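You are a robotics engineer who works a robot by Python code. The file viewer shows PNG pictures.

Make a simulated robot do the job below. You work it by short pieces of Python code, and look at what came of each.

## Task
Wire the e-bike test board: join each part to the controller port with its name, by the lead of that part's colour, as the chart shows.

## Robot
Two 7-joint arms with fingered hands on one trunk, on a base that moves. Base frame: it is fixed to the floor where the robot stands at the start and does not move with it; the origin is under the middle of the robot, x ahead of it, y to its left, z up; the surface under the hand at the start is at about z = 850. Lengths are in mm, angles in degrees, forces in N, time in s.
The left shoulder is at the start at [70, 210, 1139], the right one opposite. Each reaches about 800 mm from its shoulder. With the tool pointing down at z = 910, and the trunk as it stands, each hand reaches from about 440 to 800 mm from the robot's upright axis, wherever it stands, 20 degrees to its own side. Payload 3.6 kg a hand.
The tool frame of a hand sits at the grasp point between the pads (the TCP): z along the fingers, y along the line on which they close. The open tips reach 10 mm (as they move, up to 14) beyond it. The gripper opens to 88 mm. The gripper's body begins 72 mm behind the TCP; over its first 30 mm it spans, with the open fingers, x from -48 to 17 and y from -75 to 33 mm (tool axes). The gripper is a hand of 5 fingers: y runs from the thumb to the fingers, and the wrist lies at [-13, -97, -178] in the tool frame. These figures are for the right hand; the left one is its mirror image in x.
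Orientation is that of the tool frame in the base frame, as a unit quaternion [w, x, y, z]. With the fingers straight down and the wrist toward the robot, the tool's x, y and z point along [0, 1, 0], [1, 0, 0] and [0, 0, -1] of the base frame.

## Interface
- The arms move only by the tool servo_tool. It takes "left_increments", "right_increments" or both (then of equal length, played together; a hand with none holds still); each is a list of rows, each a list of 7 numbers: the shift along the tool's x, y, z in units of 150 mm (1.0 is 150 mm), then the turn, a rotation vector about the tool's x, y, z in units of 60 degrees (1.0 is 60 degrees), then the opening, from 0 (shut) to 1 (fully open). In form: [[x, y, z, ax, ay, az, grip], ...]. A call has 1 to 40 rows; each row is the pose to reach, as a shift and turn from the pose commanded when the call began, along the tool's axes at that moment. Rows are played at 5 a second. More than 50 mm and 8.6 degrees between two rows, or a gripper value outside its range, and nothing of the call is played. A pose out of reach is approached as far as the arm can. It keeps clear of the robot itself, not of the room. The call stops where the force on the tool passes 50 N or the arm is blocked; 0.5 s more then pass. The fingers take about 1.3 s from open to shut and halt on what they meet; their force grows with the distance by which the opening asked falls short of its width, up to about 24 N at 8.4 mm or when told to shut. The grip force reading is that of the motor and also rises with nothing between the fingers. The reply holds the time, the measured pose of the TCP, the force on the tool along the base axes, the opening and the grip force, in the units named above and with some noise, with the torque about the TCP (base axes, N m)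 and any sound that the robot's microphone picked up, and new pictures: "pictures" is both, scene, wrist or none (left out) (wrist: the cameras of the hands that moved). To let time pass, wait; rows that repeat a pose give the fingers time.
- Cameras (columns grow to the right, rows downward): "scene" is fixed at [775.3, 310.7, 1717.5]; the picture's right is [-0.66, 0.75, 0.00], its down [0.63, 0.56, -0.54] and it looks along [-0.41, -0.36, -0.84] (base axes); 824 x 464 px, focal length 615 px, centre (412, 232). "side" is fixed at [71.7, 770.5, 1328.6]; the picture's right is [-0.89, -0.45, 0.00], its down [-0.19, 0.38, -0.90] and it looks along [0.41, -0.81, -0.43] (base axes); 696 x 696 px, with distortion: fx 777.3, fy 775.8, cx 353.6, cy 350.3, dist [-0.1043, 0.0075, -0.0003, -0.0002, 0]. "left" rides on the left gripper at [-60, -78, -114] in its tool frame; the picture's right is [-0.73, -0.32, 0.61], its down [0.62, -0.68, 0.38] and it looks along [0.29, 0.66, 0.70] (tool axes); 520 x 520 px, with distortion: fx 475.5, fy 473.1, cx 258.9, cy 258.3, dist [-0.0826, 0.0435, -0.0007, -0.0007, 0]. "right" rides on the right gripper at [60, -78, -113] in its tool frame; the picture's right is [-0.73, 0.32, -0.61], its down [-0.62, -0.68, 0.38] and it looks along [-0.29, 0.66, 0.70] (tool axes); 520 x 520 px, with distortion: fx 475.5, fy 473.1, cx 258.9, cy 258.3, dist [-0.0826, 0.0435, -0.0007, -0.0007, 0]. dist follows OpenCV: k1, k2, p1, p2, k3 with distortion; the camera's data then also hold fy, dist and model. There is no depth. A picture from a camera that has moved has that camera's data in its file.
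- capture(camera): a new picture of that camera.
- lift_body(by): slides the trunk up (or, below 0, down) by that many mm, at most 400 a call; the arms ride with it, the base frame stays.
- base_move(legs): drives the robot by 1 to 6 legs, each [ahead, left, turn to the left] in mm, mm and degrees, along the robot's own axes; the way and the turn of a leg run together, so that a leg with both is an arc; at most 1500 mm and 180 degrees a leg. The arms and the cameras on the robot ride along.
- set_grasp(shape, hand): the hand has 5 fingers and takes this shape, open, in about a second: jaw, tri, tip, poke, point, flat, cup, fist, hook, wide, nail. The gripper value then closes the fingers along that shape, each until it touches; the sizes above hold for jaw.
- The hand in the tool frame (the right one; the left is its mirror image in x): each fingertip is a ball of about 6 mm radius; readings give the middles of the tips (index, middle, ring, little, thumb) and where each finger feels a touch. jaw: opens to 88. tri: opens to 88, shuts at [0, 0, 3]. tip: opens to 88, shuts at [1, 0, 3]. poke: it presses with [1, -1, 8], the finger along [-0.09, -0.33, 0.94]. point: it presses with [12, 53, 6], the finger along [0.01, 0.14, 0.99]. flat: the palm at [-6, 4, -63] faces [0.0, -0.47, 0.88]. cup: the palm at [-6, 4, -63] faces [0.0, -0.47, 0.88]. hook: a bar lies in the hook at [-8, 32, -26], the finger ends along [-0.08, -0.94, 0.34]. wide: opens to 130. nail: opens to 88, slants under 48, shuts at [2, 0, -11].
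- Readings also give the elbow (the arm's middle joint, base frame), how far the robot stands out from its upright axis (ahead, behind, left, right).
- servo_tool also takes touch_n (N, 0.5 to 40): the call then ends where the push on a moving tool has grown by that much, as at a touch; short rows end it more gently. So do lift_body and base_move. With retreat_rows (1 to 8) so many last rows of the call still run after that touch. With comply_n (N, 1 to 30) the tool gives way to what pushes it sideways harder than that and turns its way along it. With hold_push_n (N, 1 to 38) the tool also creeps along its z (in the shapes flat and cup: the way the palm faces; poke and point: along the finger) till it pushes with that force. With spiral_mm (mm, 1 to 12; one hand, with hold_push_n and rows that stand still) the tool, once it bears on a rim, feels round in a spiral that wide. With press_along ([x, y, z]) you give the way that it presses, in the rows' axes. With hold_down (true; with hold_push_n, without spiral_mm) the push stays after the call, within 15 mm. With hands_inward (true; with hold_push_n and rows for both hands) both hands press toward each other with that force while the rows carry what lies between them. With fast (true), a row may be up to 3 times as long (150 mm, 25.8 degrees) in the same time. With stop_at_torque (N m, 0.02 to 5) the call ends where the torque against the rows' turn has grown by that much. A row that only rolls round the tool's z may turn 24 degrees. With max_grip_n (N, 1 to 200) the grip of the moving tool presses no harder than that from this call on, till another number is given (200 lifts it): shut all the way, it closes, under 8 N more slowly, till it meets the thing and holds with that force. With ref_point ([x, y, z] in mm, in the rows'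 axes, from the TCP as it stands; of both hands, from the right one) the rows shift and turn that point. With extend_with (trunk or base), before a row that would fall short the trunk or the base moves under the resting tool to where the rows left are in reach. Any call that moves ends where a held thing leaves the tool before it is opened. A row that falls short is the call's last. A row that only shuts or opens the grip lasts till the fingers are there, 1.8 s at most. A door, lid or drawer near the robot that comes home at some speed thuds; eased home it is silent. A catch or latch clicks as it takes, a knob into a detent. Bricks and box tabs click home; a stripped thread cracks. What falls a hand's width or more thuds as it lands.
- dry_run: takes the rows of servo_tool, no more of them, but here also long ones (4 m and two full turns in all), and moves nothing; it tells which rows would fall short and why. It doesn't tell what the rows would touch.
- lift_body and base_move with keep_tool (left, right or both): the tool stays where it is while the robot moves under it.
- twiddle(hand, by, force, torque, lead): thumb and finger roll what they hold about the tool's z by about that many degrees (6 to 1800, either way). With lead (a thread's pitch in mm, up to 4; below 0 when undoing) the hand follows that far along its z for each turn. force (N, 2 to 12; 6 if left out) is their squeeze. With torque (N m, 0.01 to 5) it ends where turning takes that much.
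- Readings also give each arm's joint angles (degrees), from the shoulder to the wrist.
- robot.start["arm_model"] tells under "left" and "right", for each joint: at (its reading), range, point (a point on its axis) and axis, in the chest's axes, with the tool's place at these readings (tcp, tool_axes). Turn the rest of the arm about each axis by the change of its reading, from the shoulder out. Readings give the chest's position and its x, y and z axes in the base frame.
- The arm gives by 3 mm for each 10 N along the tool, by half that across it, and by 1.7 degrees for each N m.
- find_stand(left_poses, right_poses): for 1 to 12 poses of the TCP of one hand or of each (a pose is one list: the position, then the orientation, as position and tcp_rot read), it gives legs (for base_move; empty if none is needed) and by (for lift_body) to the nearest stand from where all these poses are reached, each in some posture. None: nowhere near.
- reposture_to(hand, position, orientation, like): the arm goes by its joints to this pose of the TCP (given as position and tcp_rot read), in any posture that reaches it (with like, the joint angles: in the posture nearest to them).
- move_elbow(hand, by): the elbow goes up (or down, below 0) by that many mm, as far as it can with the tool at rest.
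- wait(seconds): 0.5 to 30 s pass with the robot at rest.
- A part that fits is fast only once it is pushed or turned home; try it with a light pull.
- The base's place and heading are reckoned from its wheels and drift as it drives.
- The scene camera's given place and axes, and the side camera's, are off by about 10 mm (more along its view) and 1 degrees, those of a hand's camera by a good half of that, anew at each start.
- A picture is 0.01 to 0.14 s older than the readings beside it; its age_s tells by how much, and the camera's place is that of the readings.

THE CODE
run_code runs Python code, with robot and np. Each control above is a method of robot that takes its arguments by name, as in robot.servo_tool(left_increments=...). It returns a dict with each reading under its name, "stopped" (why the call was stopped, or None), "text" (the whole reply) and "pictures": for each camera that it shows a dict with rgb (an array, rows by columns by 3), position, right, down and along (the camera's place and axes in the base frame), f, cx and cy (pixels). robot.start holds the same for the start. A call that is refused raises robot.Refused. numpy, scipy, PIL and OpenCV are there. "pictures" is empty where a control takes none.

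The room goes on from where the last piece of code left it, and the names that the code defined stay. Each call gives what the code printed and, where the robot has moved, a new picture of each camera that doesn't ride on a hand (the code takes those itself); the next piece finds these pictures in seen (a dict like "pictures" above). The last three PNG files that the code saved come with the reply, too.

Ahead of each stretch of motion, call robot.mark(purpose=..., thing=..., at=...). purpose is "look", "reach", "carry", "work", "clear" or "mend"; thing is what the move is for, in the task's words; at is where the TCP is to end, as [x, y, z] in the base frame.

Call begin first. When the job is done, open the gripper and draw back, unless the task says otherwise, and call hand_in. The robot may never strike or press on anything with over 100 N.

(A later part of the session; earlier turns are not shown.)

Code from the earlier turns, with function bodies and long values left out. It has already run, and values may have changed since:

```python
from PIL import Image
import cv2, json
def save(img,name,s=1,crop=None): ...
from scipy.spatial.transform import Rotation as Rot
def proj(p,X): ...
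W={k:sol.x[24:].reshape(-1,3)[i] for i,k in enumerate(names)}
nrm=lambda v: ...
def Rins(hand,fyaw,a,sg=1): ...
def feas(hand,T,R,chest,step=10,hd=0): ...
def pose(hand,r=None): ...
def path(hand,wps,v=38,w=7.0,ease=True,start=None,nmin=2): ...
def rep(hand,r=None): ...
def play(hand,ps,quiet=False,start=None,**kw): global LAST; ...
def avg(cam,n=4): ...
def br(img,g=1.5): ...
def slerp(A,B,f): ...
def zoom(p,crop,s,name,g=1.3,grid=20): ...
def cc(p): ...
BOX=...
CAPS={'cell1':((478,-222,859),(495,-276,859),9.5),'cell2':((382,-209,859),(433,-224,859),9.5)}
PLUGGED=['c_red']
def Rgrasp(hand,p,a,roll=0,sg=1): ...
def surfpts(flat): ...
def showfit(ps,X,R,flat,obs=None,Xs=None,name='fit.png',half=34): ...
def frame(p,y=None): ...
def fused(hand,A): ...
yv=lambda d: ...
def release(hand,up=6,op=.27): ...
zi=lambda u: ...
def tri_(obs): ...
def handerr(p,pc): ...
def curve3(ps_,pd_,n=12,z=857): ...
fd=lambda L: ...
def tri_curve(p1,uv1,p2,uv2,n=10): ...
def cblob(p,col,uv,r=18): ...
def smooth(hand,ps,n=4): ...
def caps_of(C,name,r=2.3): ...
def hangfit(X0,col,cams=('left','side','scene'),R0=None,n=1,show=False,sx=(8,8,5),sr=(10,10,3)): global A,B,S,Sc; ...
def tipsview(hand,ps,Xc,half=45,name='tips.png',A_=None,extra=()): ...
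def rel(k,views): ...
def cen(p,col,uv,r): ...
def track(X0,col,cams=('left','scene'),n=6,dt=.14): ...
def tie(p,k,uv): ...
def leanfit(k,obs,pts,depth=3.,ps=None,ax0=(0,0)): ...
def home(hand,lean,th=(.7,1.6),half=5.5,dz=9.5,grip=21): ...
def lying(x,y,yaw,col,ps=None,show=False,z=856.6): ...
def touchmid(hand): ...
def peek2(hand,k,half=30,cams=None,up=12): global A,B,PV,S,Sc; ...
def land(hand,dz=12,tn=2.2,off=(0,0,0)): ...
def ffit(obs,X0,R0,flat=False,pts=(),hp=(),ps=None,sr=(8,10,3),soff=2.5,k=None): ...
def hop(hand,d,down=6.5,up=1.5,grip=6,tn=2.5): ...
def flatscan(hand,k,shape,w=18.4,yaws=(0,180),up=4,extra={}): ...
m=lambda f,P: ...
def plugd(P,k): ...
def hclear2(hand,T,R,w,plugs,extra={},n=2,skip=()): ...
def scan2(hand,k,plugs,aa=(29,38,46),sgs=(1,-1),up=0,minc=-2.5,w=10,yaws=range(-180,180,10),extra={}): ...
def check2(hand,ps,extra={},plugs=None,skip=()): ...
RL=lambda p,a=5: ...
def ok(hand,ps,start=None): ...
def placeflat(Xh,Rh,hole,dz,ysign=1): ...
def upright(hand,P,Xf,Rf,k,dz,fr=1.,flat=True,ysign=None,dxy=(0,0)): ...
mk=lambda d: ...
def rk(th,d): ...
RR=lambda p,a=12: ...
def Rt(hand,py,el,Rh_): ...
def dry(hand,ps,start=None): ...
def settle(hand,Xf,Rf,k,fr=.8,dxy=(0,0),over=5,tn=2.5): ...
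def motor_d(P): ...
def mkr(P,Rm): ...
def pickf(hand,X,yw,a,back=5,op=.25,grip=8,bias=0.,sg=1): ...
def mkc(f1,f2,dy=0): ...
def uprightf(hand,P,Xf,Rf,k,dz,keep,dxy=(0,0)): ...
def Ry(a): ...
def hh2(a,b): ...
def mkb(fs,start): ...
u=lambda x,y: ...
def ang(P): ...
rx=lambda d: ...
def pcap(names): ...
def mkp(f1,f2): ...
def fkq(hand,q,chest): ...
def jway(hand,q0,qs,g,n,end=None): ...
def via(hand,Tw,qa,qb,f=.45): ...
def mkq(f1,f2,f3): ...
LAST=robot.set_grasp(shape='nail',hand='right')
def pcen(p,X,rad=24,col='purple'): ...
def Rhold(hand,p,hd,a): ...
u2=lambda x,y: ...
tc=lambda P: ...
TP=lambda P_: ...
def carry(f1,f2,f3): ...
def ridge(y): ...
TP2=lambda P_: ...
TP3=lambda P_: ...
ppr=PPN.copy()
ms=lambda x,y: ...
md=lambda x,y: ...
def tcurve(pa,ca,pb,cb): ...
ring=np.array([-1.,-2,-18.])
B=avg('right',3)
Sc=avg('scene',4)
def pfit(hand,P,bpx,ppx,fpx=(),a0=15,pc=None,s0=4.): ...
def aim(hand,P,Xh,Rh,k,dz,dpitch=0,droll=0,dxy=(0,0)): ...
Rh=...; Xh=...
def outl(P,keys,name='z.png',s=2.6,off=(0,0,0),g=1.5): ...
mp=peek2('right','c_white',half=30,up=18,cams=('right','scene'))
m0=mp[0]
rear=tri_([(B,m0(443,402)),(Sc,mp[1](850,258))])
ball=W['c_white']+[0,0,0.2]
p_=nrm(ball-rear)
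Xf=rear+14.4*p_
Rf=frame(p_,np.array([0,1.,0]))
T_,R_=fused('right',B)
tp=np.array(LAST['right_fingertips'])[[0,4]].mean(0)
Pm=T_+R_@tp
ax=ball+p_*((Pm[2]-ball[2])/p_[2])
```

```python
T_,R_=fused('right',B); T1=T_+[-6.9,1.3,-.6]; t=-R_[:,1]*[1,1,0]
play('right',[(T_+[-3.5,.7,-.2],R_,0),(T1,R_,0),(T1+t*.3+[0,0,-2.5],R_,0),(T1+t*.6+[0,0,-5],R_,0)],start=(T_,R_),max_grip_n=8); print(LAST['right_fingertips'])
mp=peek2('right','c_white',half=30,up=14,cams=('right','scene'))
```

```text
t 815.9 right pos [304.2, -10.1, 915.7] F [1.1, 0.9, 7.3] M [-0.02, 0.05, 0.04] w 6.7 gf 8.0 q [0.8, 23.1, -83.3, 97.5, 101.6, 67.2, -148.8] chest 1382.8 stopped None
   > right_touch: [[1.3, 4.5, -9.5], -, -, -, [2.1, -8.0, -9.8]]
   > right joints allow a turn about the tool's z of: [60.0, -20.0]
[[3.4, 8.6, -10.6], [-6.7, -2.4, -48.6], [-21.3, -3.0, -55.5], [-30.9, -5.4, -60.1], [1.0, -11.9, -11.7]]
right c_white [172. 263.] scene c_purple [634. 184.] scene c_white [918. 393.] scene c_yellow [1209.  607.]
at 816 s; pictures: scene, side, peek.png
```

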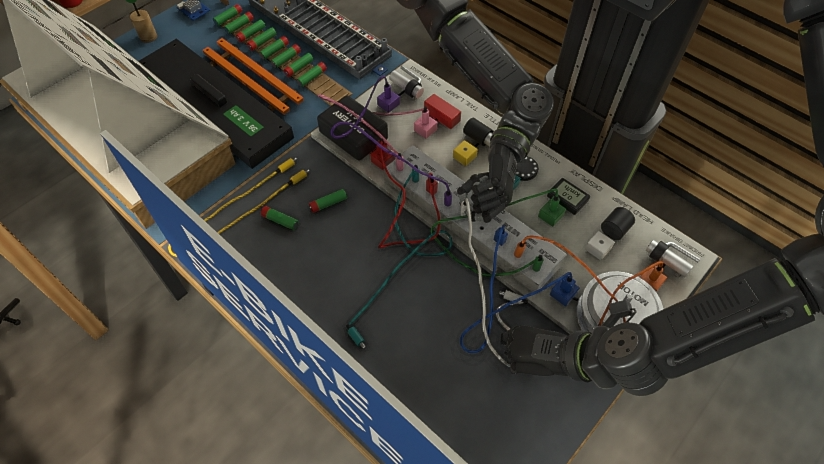

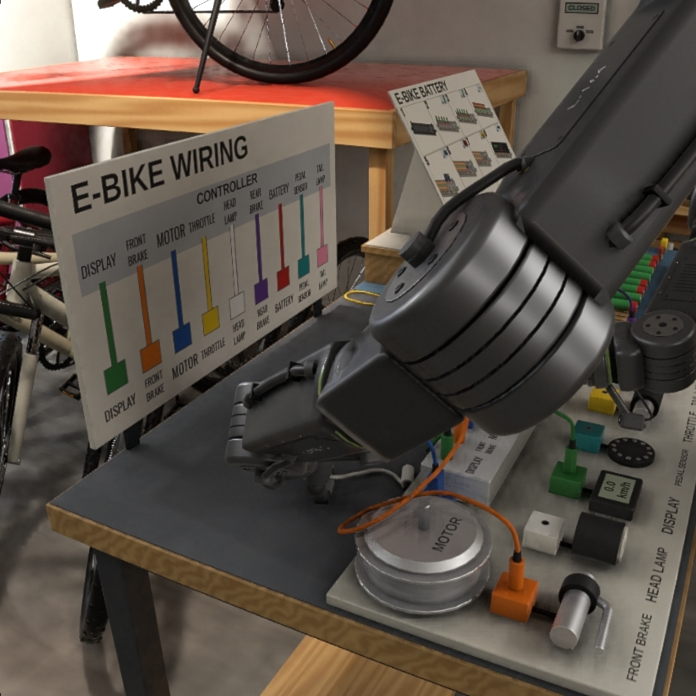

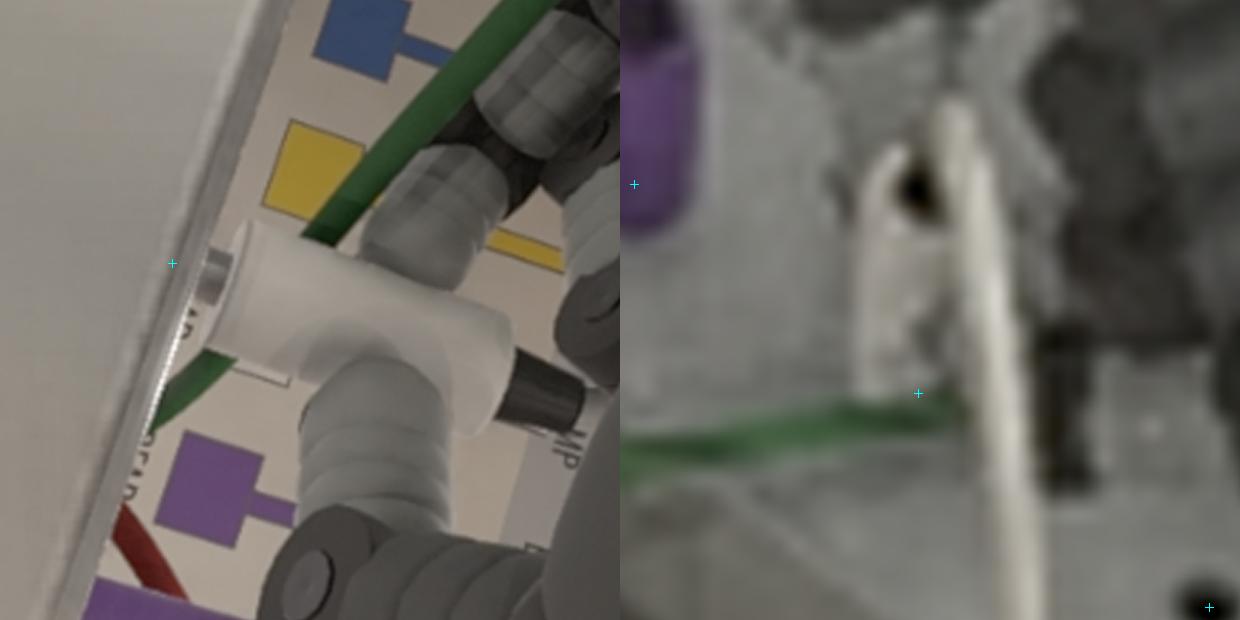

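```python
T_,R_=pose('right'); Pp_=np.array([2.2,-1.5,-11.]); P0=T_+R_@Pp_
def tipd(dp): return R_@Rot.from_rotvec([0,np.radians(dp),0]).as_matrix()
sg_=1 if -tipd(4)[2,2]>-R_[2,2] else -1
ps=[]
for f,g in((.15,.5),(.55,1),(1,1)):
    Rn=tipd(4*sg_*g); ps.append((P0+t*1.3+[0,0,-9.5*f]-Rn@Pp_,Rn,0))
print(hclear2('right',ps[-1][0]+[0,0,3],ps[-1][1],9,PLUGGED,{},4),(ps[-1][0]+[0,0,3]+ps[-1][1]@[60,-78,-113]).round())
if ok('right',ps):
    play('right',ps,max_grip_n=19,touch_n=16); print(LAST['right_fingertips'])
    mp=peek2('right','c_white',half=30,up=14,cams=('right','scene'))
```

```text
[(7.7, 'ctl', 12), (9.7, 'in_c_purple', 14), (12.7, 'p_teal', 75), (21.9, 'in_c_blue', 10)] [154. -20. 896.]
every row is in reach
t 817.0 right pos [304.5, -12.1, 907.9] F [2.0, -0.4, 12.3] M [0.05, 0.06, -0.02] w 5.7 gf 18.8 q [0.8, 23.9, -82.6, 98.3, 104.7, 64.7, -147.7] chest 1382.8 stopped None
   > right_touch: [[2.1, 5.2, -7.6], -, -, -, [1.4, -7.2, -8.4]]
   > right joints allow a turn about the tool's z of: [60.0, -20.0]
   > heard: snap
[[4.4, 9.1, -10.1], [-6.7, -2.4, -48.6], [-21.3, -3.0, -55.5], [-30.9, -5.4, -60.1], [-0.9, -9.5, -12.4]]
right c_white [170. 269.] scene c_purple [634. 184.] scene c_white [918. 393.] scene c_yellow [1209.  607.]
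at 817 s; pictures: scene, side, peek.png
```

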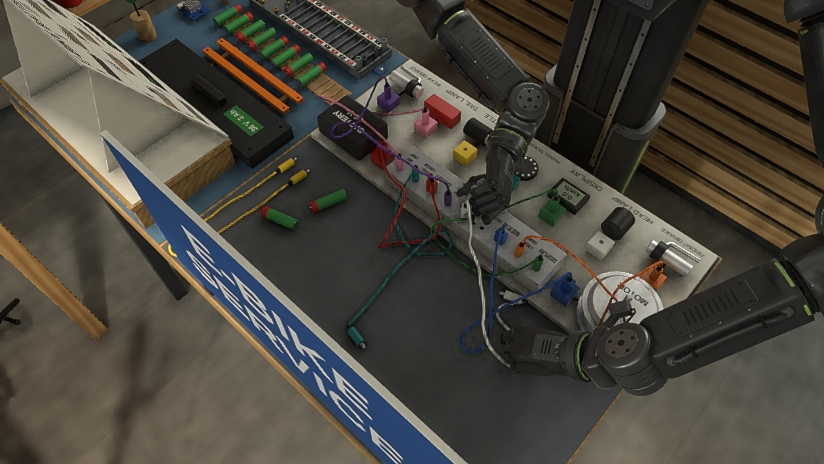

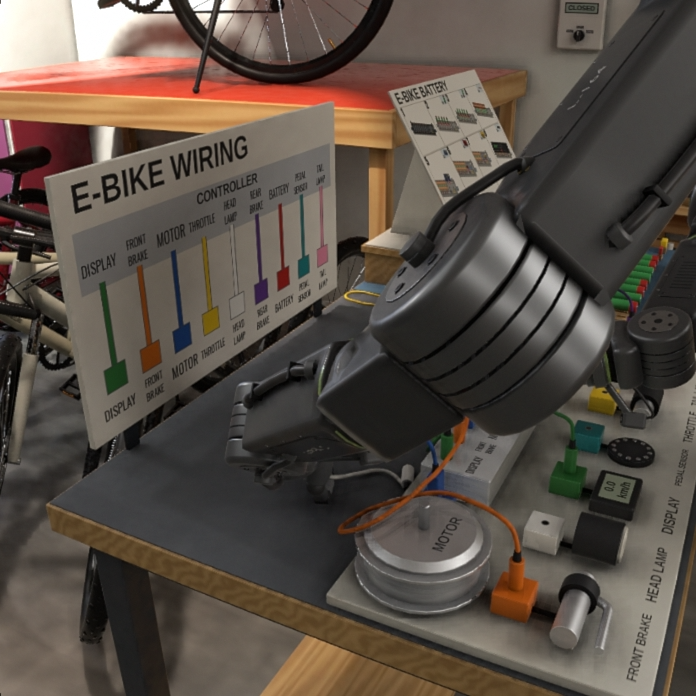

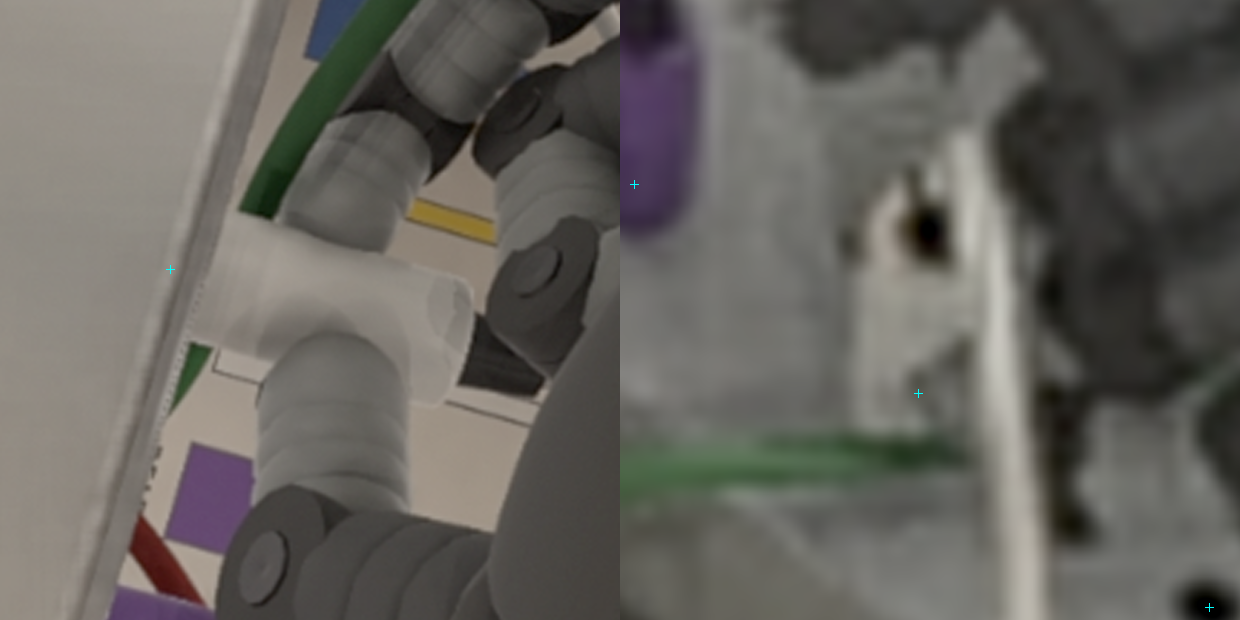

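```python
PLUGGED.append('c_white')
robot.mark(purpose='clear',thing='white plug at the head lamp port',at=[262,0,975])
release('right',5,.18); rep('right')
T_,R_=pose('right'); f_=nrm(R_[:,2]*[1,1,0]); R2_=Rins('right',-12,34)
pr=path('right',[(T_+[0,0,6]-f_*17,R_,.18),(T_+[0,0,30]-f_*32,slerp(R_,R2_,.4),.2),(np.array([262,-5,978.]),R2_,.25)],v=13,w=3.5)
check2('right',pr,skip=('in_c_white','ctl'))
if ok('right',pr):
    play('right',pr)
    A=avg('left',3); S=avg('side',3); Sc=avg('scene',4); save(br(A['rgb']),'a.png',1.5); zz=zoom(Sc,(400,160,620,400),5,'z.png')
```

```text
t 819.1 right pos [304.4, -11.9, 909.1] F [-1.2, -0.5, -0.3] M [-0.04, 0.0, 0.01] w 16.9 gf 0.1 q [0.7, 24.0, -82.5, 98.7, 104.9, 64.7, -148.2] chest 1382.7 stopped None
   > right_touch: [-, [-6.4, 1.9, -19.9], -, -, -]
   > right joints allow a turn about the tool's z of: [70.0, -30.0]
right 9 margin [22, 20, 20, 22, 24, 26, 23, 20, 18]
  clear [((13.1, 'in_c_purple', 14), 0), ((18.6, 'in_c_blue', 7), 1), ((22.1, 'in_c_blue', 6), 2), ((27.5, 'in_c_blue', 3), 3)]
every row is in reach
t 821.3 right pos [261.5, -6.0, 977.0] F [0.7, -0.1, 0.4] M [0.03, -0.01, 0.03] w 21.4 gf 0.0 q [6.1, 35.2, -89.6, 125.2, 126.4, 62.8, -172.3] chest 1383.2 stopped None
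   > right joints allow a turn about the tool's z of: [100.0, 0.0]
at 821 s; pictures: scene, side, a.png, z.png
```

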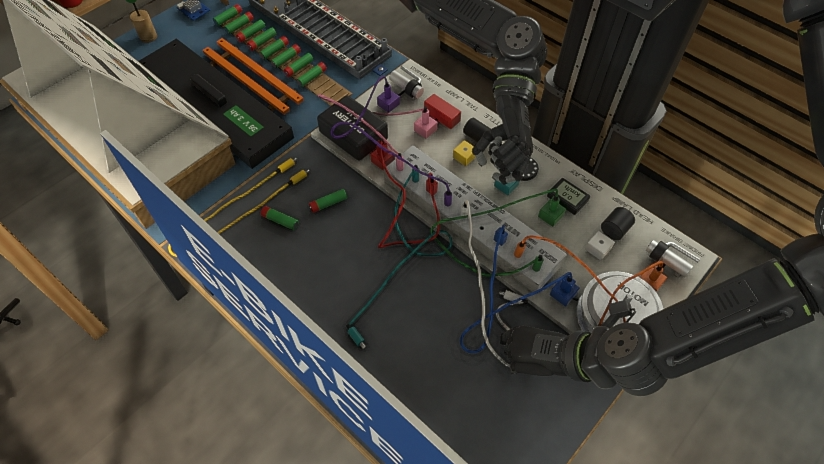

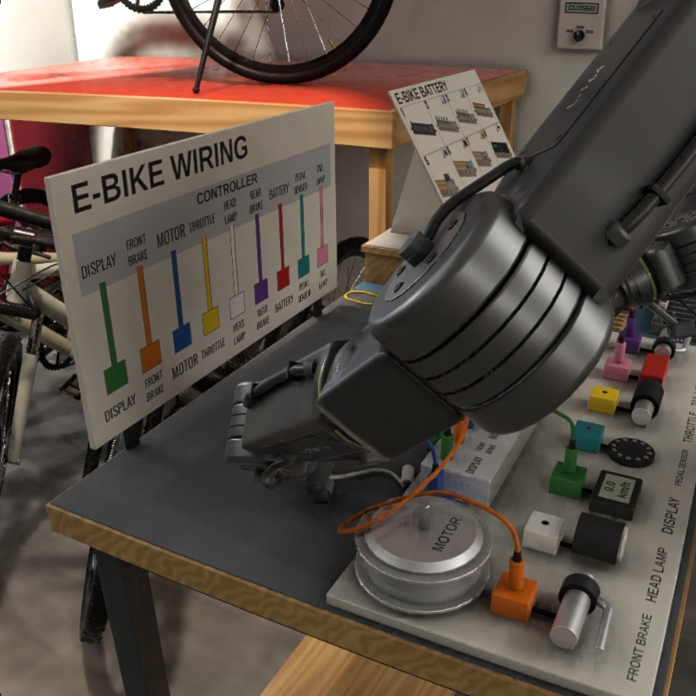

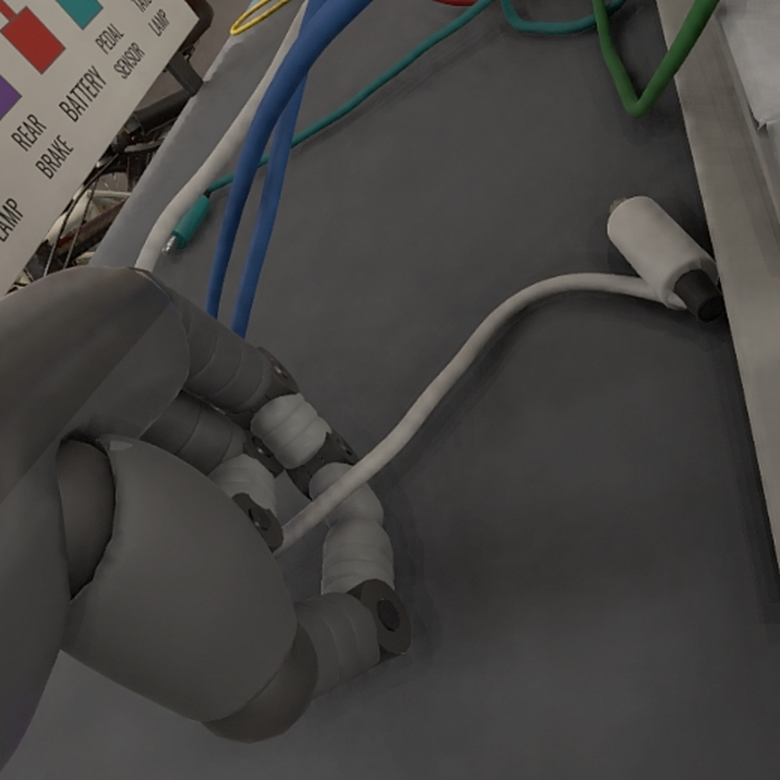

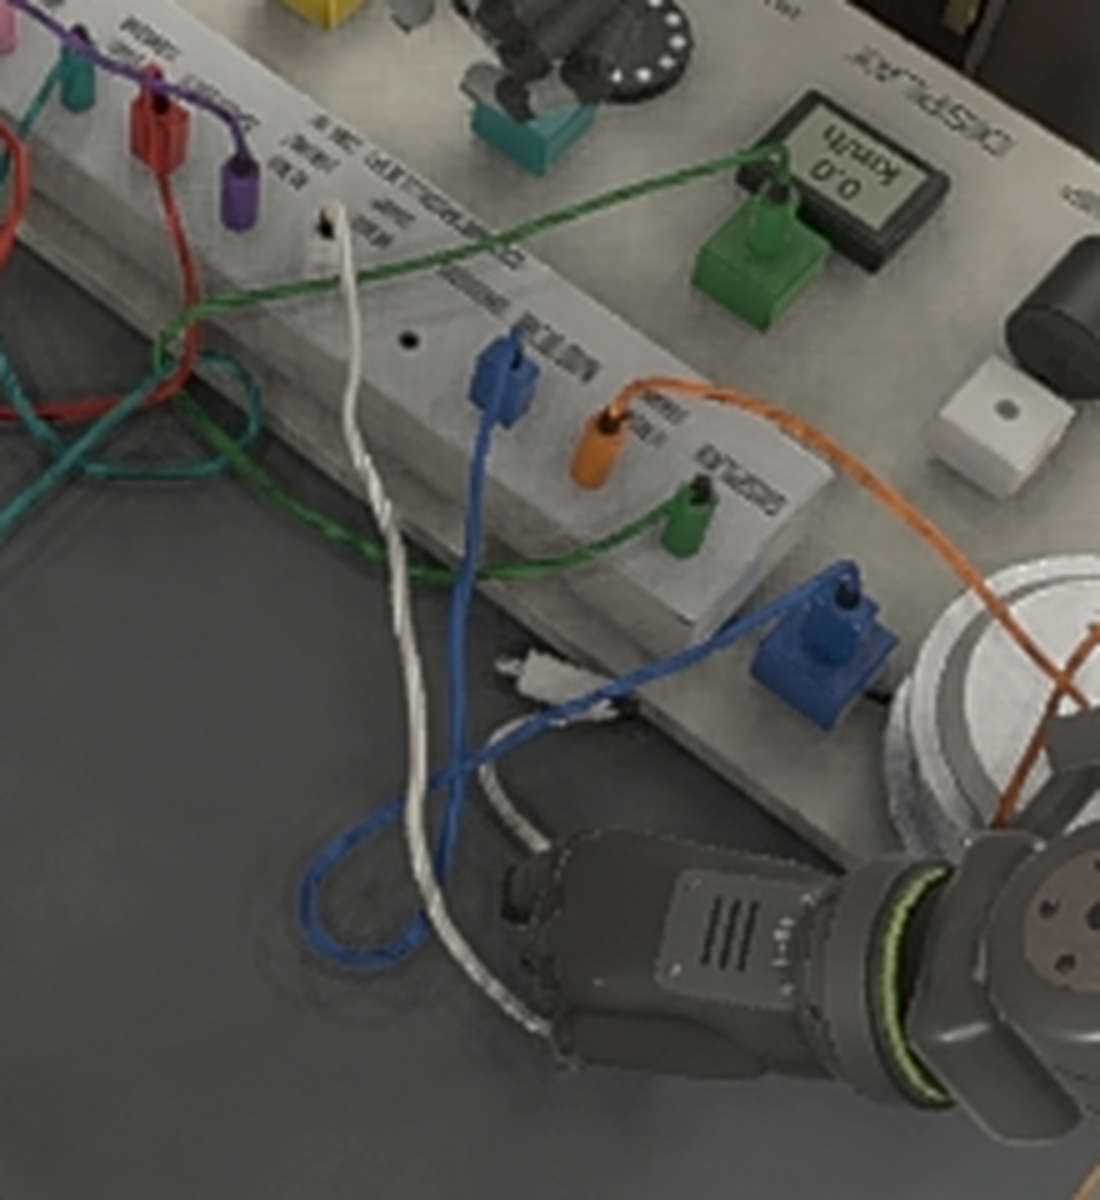

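```python
st=pose('left'); Rd=Rgrasp('left',yv(212),10,6,1)
ps=path('left',[(np.array([418,218,888.])-Rd@ring,Rd,0),(np.array([465,262,890.])-Rd@ring,Rd,0)],v=5,w=3,start=st,ease=False)
print(len(ps))
if ok('left',ps,st):
    robot.mark(purpose='mend',thing='second white plug, drawn out by its cord',at=list(ps[-1][0]))
    play('left',ps,start=st,touch_n=3,max_grip_n=8)
    A=avg('left',3); S=avg('side',3); Sc=avg('scene',4); save(br(A['rgb']),'a.png',1.5); zz=zoom(Sc,(400,160,620,440),4,'z.png')
```

```text
19
every row is in reach
t 824.1 left pos [427.3, 222.5, 872.0] F [-1.5, -1.5, 0.7] M [0.08, -0.08, -0.04] w 0.1 gf 8.0 q [29.8, 51.9, -68.0, 78.6, 113.8, -33.5, -67.7] chest 1383.2 stopped stopped in row 11 (left hand): the force on the tool changed by as much as was asked; the commanded pose now lies on the row's line, as far along as the tool got
   > left joints allow a turn about the tool's z of: [110.0, -10.0]
   > stopped in row 11 (left hand): the force on the tool changed by as much as was asked; the commanded pose now lies on the row's line, as far along as the tool got
at 824 s; pictures: scene, side, a.png, z.png
```

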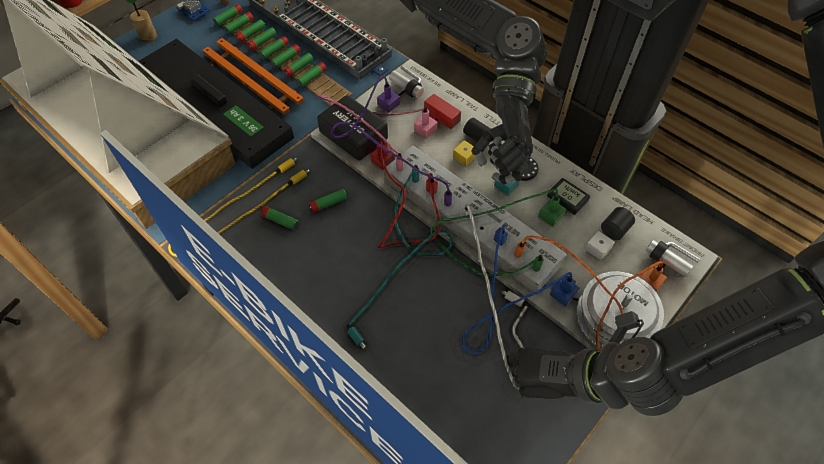

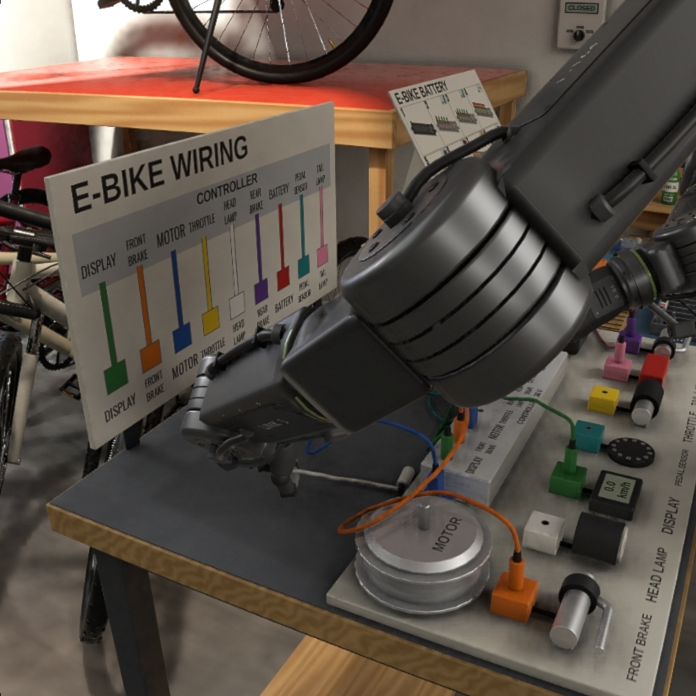

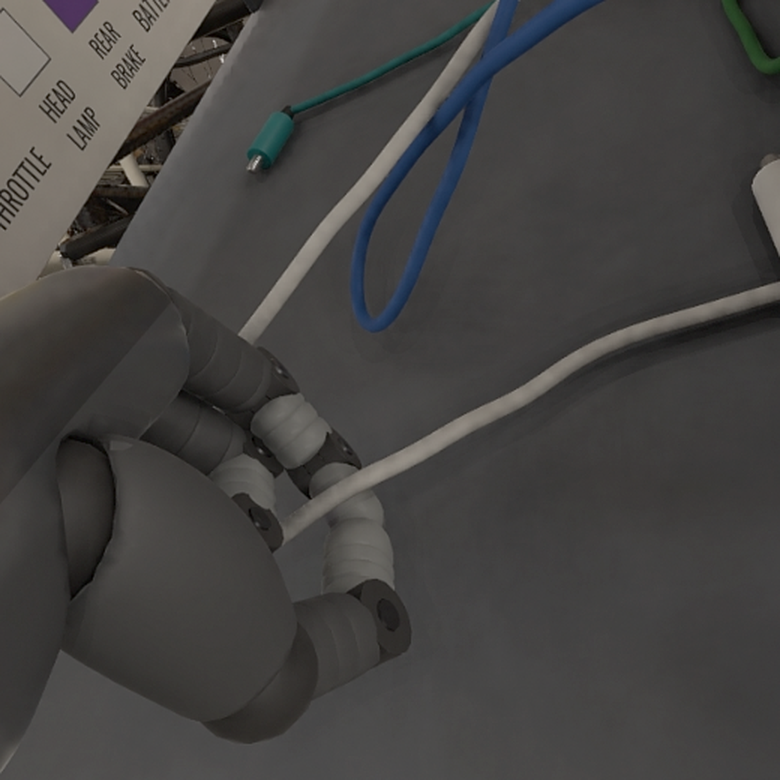

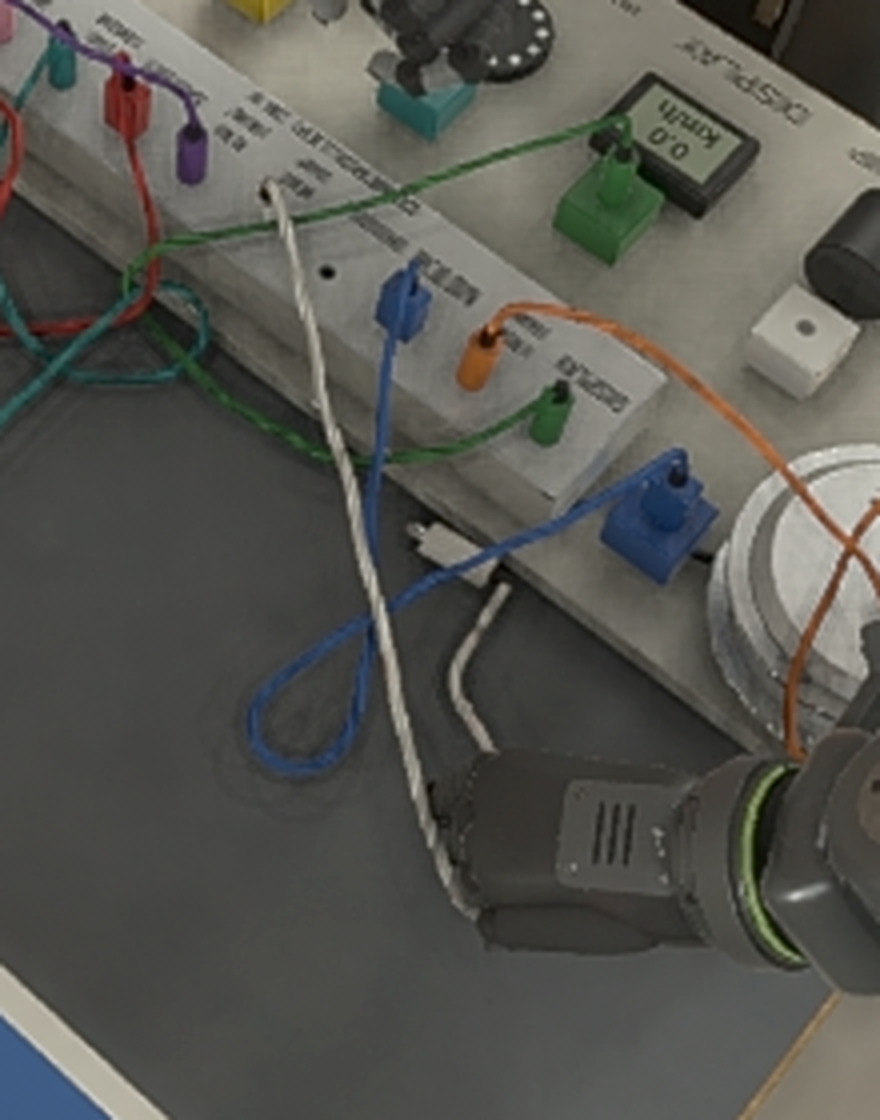

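```python
chn=np.array(LAST['chest position']); BOX2=BOX.pop('hl'); CAPS['hl']=(np.array([122,182,879.]),np.array([134,182,879.]),21)
for a in (22,28,34):
    out=[]
    for hd in range(-10,70,10):
        R_=Rins('right',hd,a); T_=W['p_white']+[0,0,14.4+3]-R_@ppr
        m_=min(feas('right',T_,R_,chn,15)[0],feas('right',T_+[0,0,30],R_,chn,15)[0]); c=hclear2('right',T_,R_,9,PLUGGED,{},1,('p_white',))[0]
        out.append('%d:m%d c%.0f %s/%d'%(hd,max(m_,-9),c[0],c[1],c[2]))
    print(a,' | '.join(out))
R_=Rins('right',25,30); T_=W['p_white']+[0,0,17]-R_@ppr; print(feas('right',T_,R_,chn,15)[1].round())
Rg=Rins('right',25,33); Tg=np.array([400,150,975.])-Rg@ppr; print(feas('right',Tg,Rg,chn,15)[:2])
for hd in (15,25,35):
    R_=Rins('right',hd,30); T_=W['p_white']+[0,0,17]-R_@ppr
    ps=path('right',[(np.array([330,70,1005.]),slerp(pose('right')[1],Rg,.6),.3),(Tg,Rg,.3),(np.array([290,170,1010.]),R_,0),(T_+[0,0,50],R_,0),(T_,R_,0)],v=25,w=6)
    print(hd,len(ps),dry('right',ps))
```

```text
22 -10:m-9 c13 hl/61 | 0:m-9 c10 hl/10 | 10:m-9 c6 hl/10 | 20:m2 c3 hl/10 | 30:m15 c2 hl/9 | 40:m15 c1 hl/9 | 50:m15 c-9 p_teal/79 | 60:m15 c-9 p_teal/79
28 -10:m-9 c17 hl/10 | 0:m-9 c13 hl/10 | 10:m-9 c10 hl/10 | 20:m10 c7 hl/9 | 30:m30 c4 hl/9 | 40:m30 c4 hl/9 | 50:m30 c3 hl/7 | 60:m30 c1 in_p_green/68
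34 -10:m-9 c20 hl/9 | 0:m-9 c16 hl/9 | 10:m-1 c13 hl/9 | 20:m20 c10 hl/9 | 30:m36 c8 hl/9 | 40:m37 c6 hl/7 | 50:m37 c5 hl/7 | 60:m37 c4 hl/7
[  9.  12. -96.  92. -54. -30.  -1.]
(np.float64(40.03695188234644), array([ 40.03,  17.04, -90.69,  93.75,  -0.11, -20.61, -23.14]))
15 23 every row is in reach
25 23 every row is in reach
35 23 every row is in reach
at 824 s; pictures: scene, side
```

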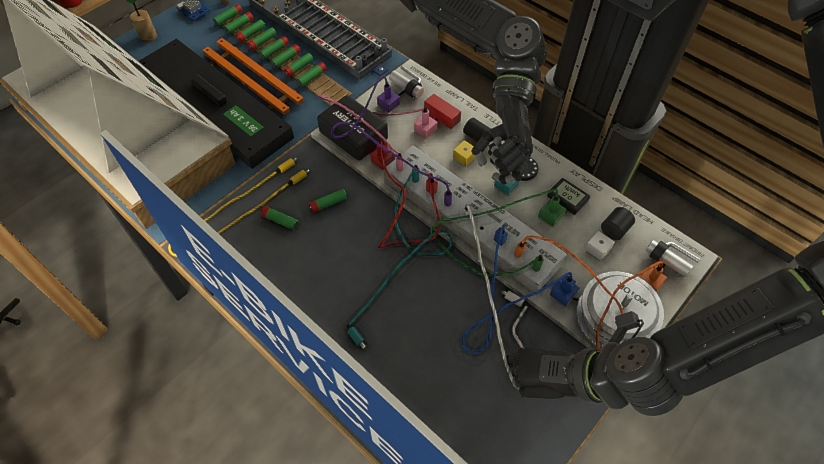

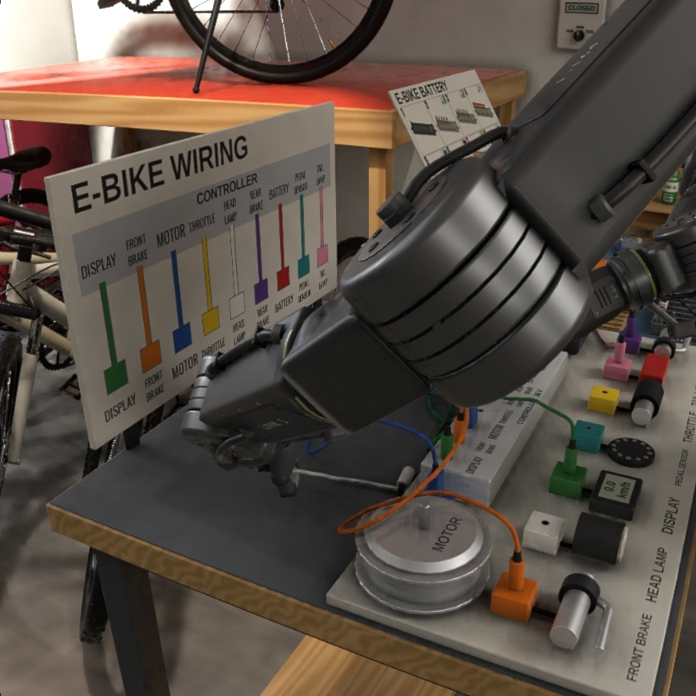

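```python
st=pose('left'); Rd2=Rgrasp('left',yv(225),4,4,1)
ps=path('left',[(np.array([418,215,925.])-Rd@ring,Rd,0),(np.array([410,216,975.])-Rd2@ring,Rd2,0),(np.array([395,200,1030.])-Rd2@ring,Rd2,0)],v=12,w=3,start=st)
ps=smooth('left',ps,4); print(len(ps))
if ok('left',ps,st):
    robot.mark(purpose='mend',thing='second white plug, lifted by its cord for the right hand',at=[400,190,1100])
    play('left',ps,start=st,max_grip_n=8)
    A=avg('left',2); S=avg('side',2); Sc=avg('scene',2); save(br(A['rgb']),'a.png',1.5); zz=zoom(Sc,(400,160,620,440),4,'z.png')
```

```text
18
every row is in reach
t 827.9 left pos [398.2, 200.0, 1010.9] F [0.3, 0.2, -0.5] M [0.04, -0.02, -0.02] w 0.1 gf 8.3 q [36.2, 71.2, -71.1, 121.0, 54.7, -30.2, 11.5] chest 1383.1 stopped None
   > left joints allow a turn about the tool's z of: [0.0, -60.0]
at 828 s; pictures: scene, side, a.png, z.png
```

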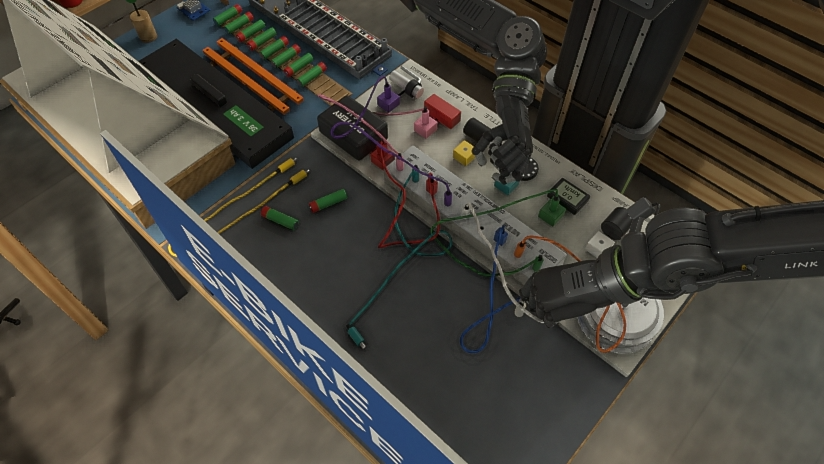

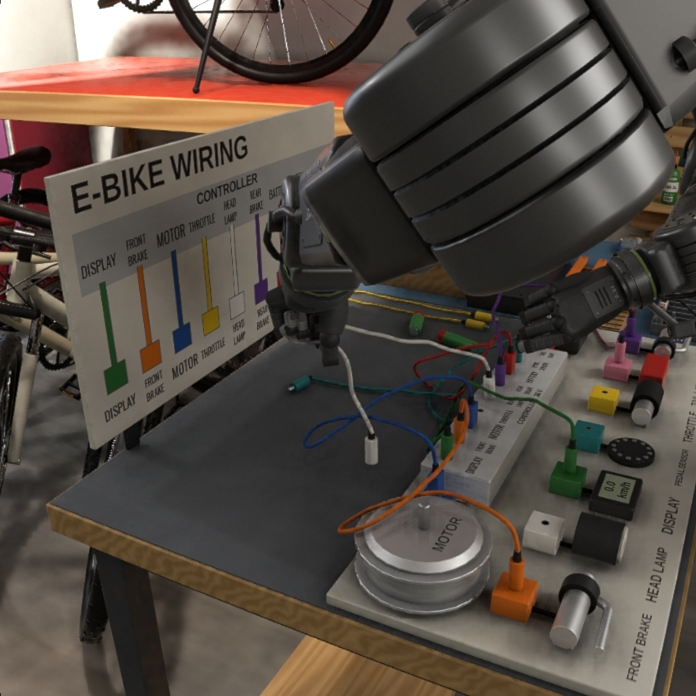

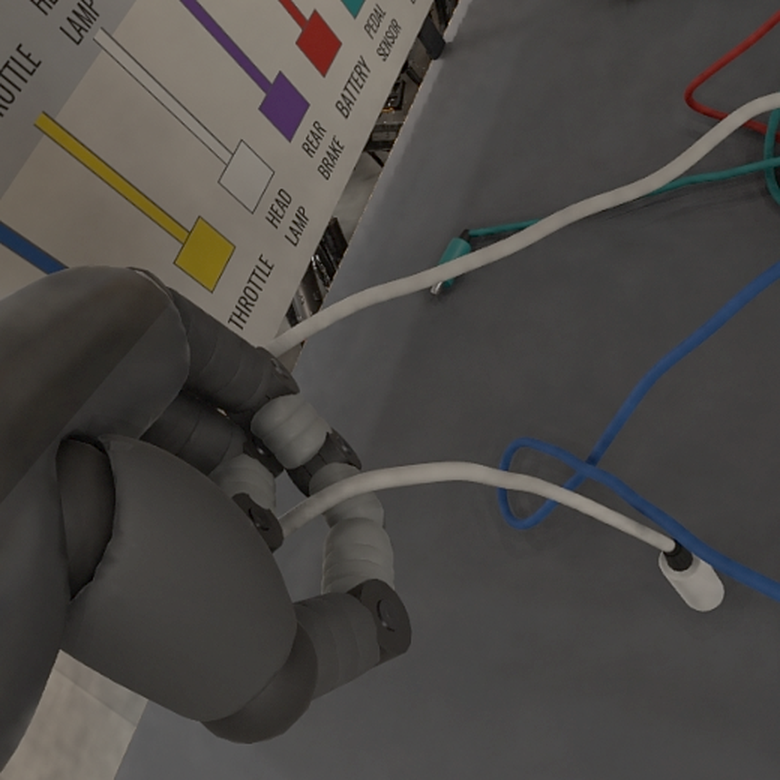

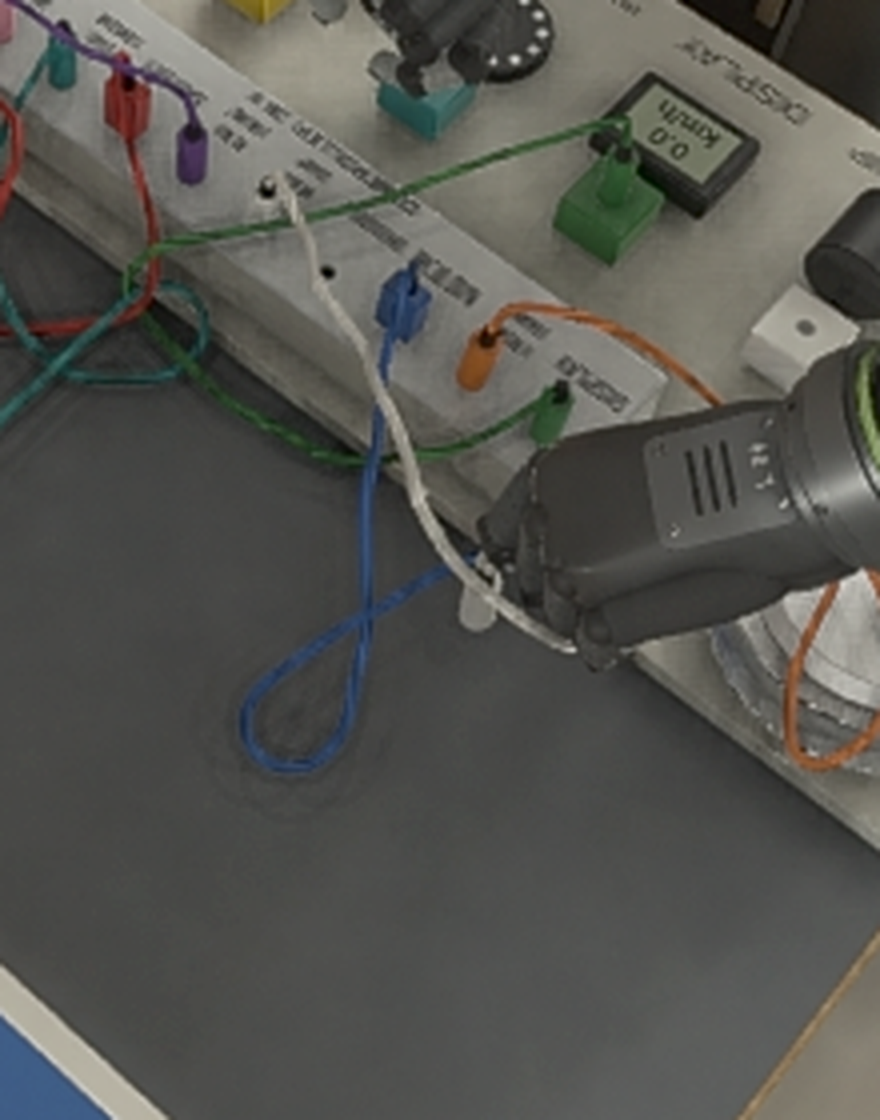

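```python
print([(hd,int(feas('right',np.array([345,135,985.])-Rins('right',hd,33)@ppr,Rins('right',hd,33),chn,15)[0])) for hd in (-20,-10,0,10,20)])
st=pose('left')
ps=path('left',[(np.array([388,198,1060.])-Rd2@ring,Rd2,0),(np.array([372,188,1092.])-Rd2@ring,Rd2,0),(np.array([370,165,1112.])-Rd2@ring,Rd2,0)],v=8,w=3,start=st)
ps=smooth('left',ps,4); print(len(ps)); check2('left',ps)
if ok('left',ps,st):
    play('left',ps,start=st,max_grip_n=8)
    A=avg('left',2); S=avg('side',2); Sc=avg('scene',2); save(br(A['rgb']),'a.png',1.5); zz=zoom(S,(280,200,600,480),4,'z.png')
```

```text
[(-20, 23), (-10, 27), (0, 33), (10, 37), (20, 37)]
17
left 17 margin [23, 22, 21, 20, 19, 17, 16, 14, 13, 11, 10, 9, 8, 7, 7, 7, 7]
  clear [((123.9, 'motor', 15), 0), ((126.3, 'motor', 15), 1), ((130.4, 'motor', 15), 2), ((136.1, 'motor', 15), 3)]
every row is in reach
t 835.1 left pos [372.4, 159.8, 1093.7] F [-0.3, -0.9, -0.6] M [-0.01, 0.03, 0.01] w 0.1 gf 8.4 q [40.7, 73.4, -65.2, 137.2, 52.5, -44.2, 23.7] chest 1383.1 stopped None
   > left joints allow a turn about the tool's z of: [210.0, -30.0]
at 835 s; pictures: scene, side, a.png, z.png
```

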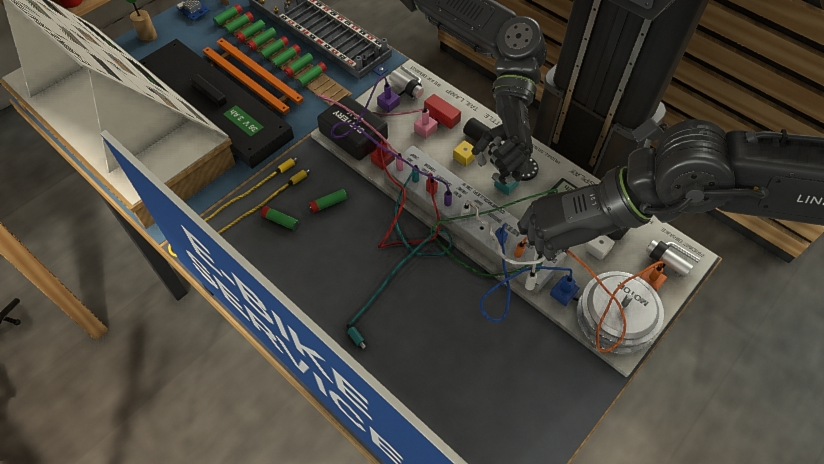

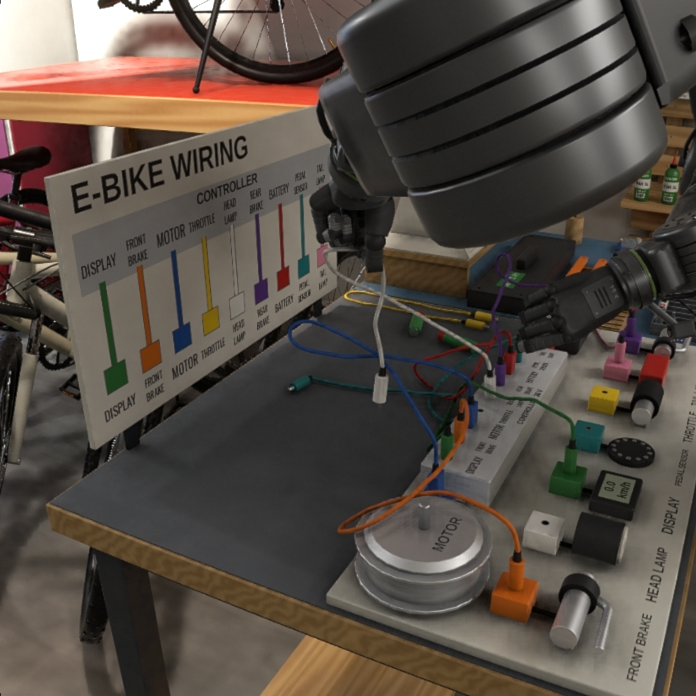

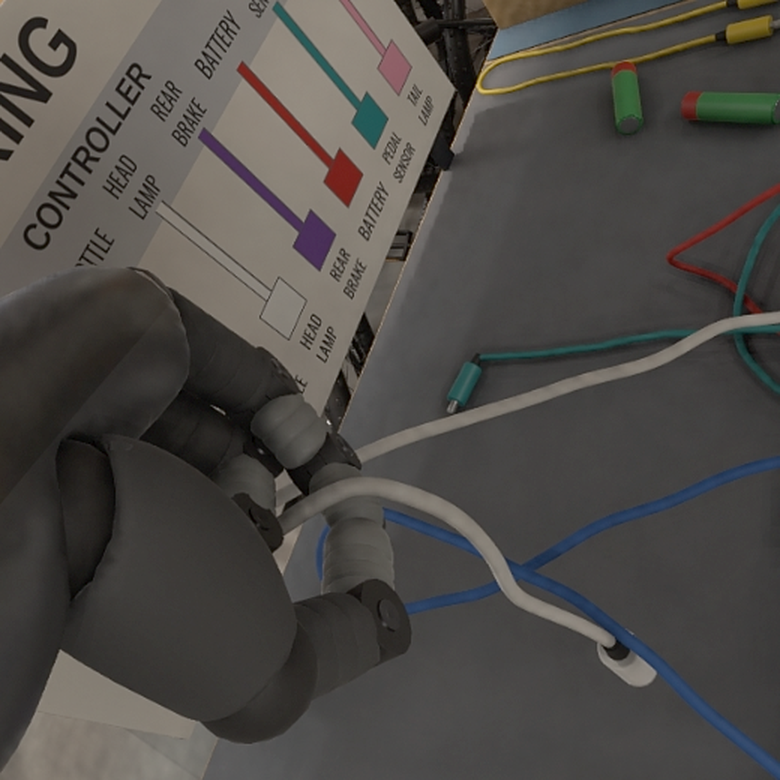

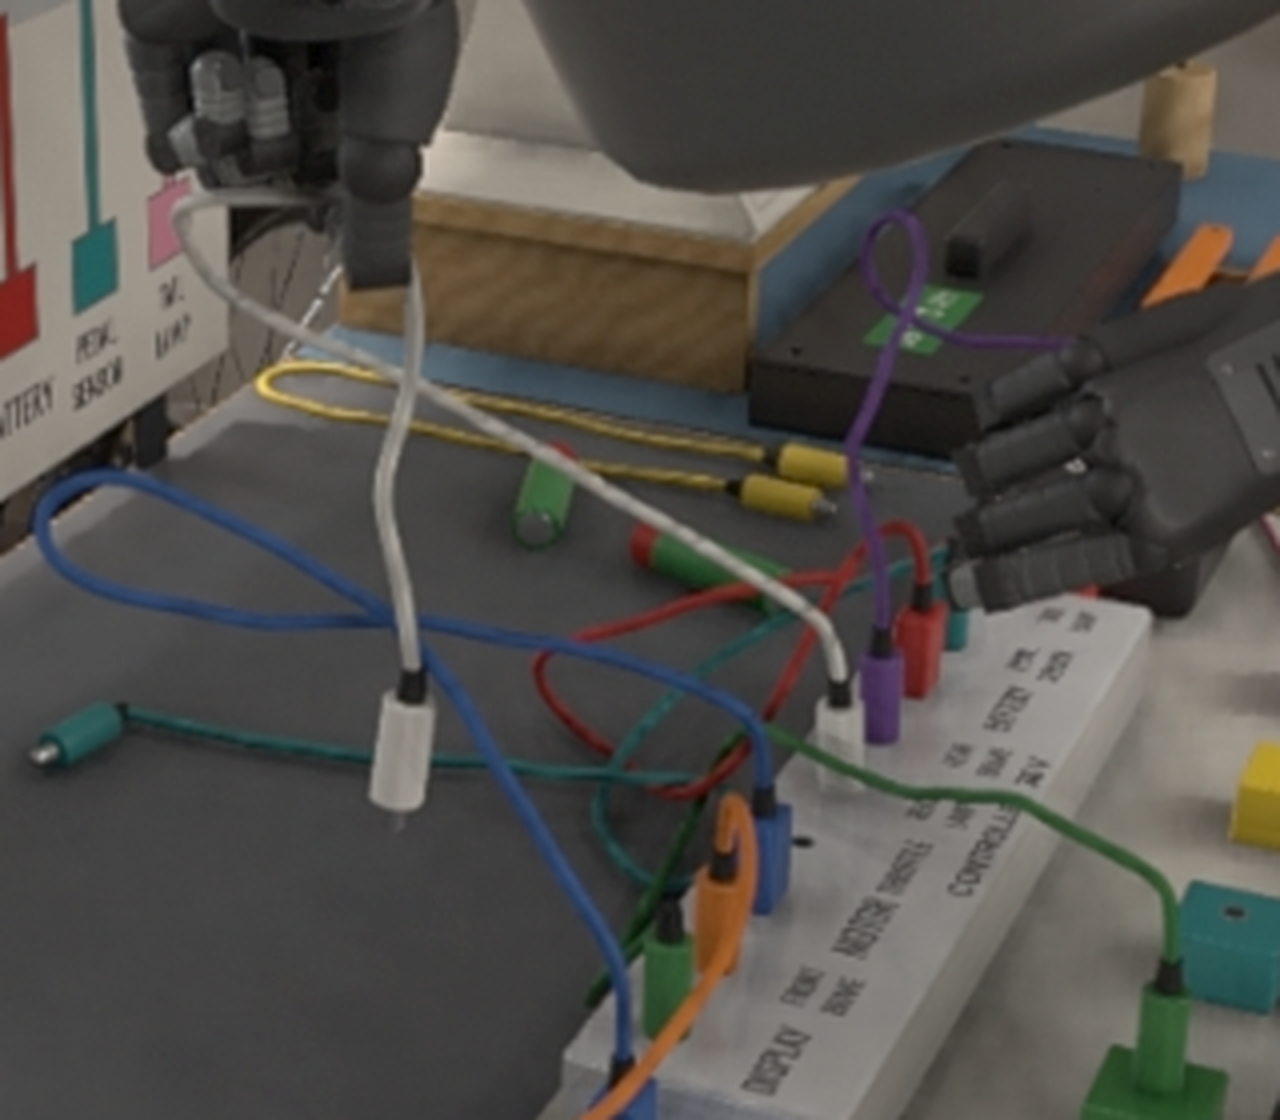

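```python
print(tri_([(S,zz(403,750)),(A,(421,442))]).round(1))
st=pose('left')
ps=path('left',[(st[0]+[22,36,-14],st[1],0)],v=5,w=3,start=st)
if ok('left',ps,st):
    play('left',ps,start=st,max_grip_n=8,touch_n=2.5)
    A=avg('left',2); S=avg('side',2); Sc=avg('scene',2); save(br(A['rgb']),'a.png',1.5); zz=zoom(S,(250,200,570,480),4,'z.png')
```

```text
[359.2 157.5 972.3]
every row is in reach
t 838.4 left pos [392.3, 197.7, 1080.3] F [0.0, -0.7, 0.6] M [0.02, 0.01, 0.0] w 0.1 gf 7.9 q [40.9, 76.9, -65.8, 130.2, 62.3, -37.6, 11.8] chest 1383.1 stopped None
   > left joints allow a turn about the tool's z of: [200.0, -50.0]
at 839 s; pictures: scene, side, a.png, z.png
```

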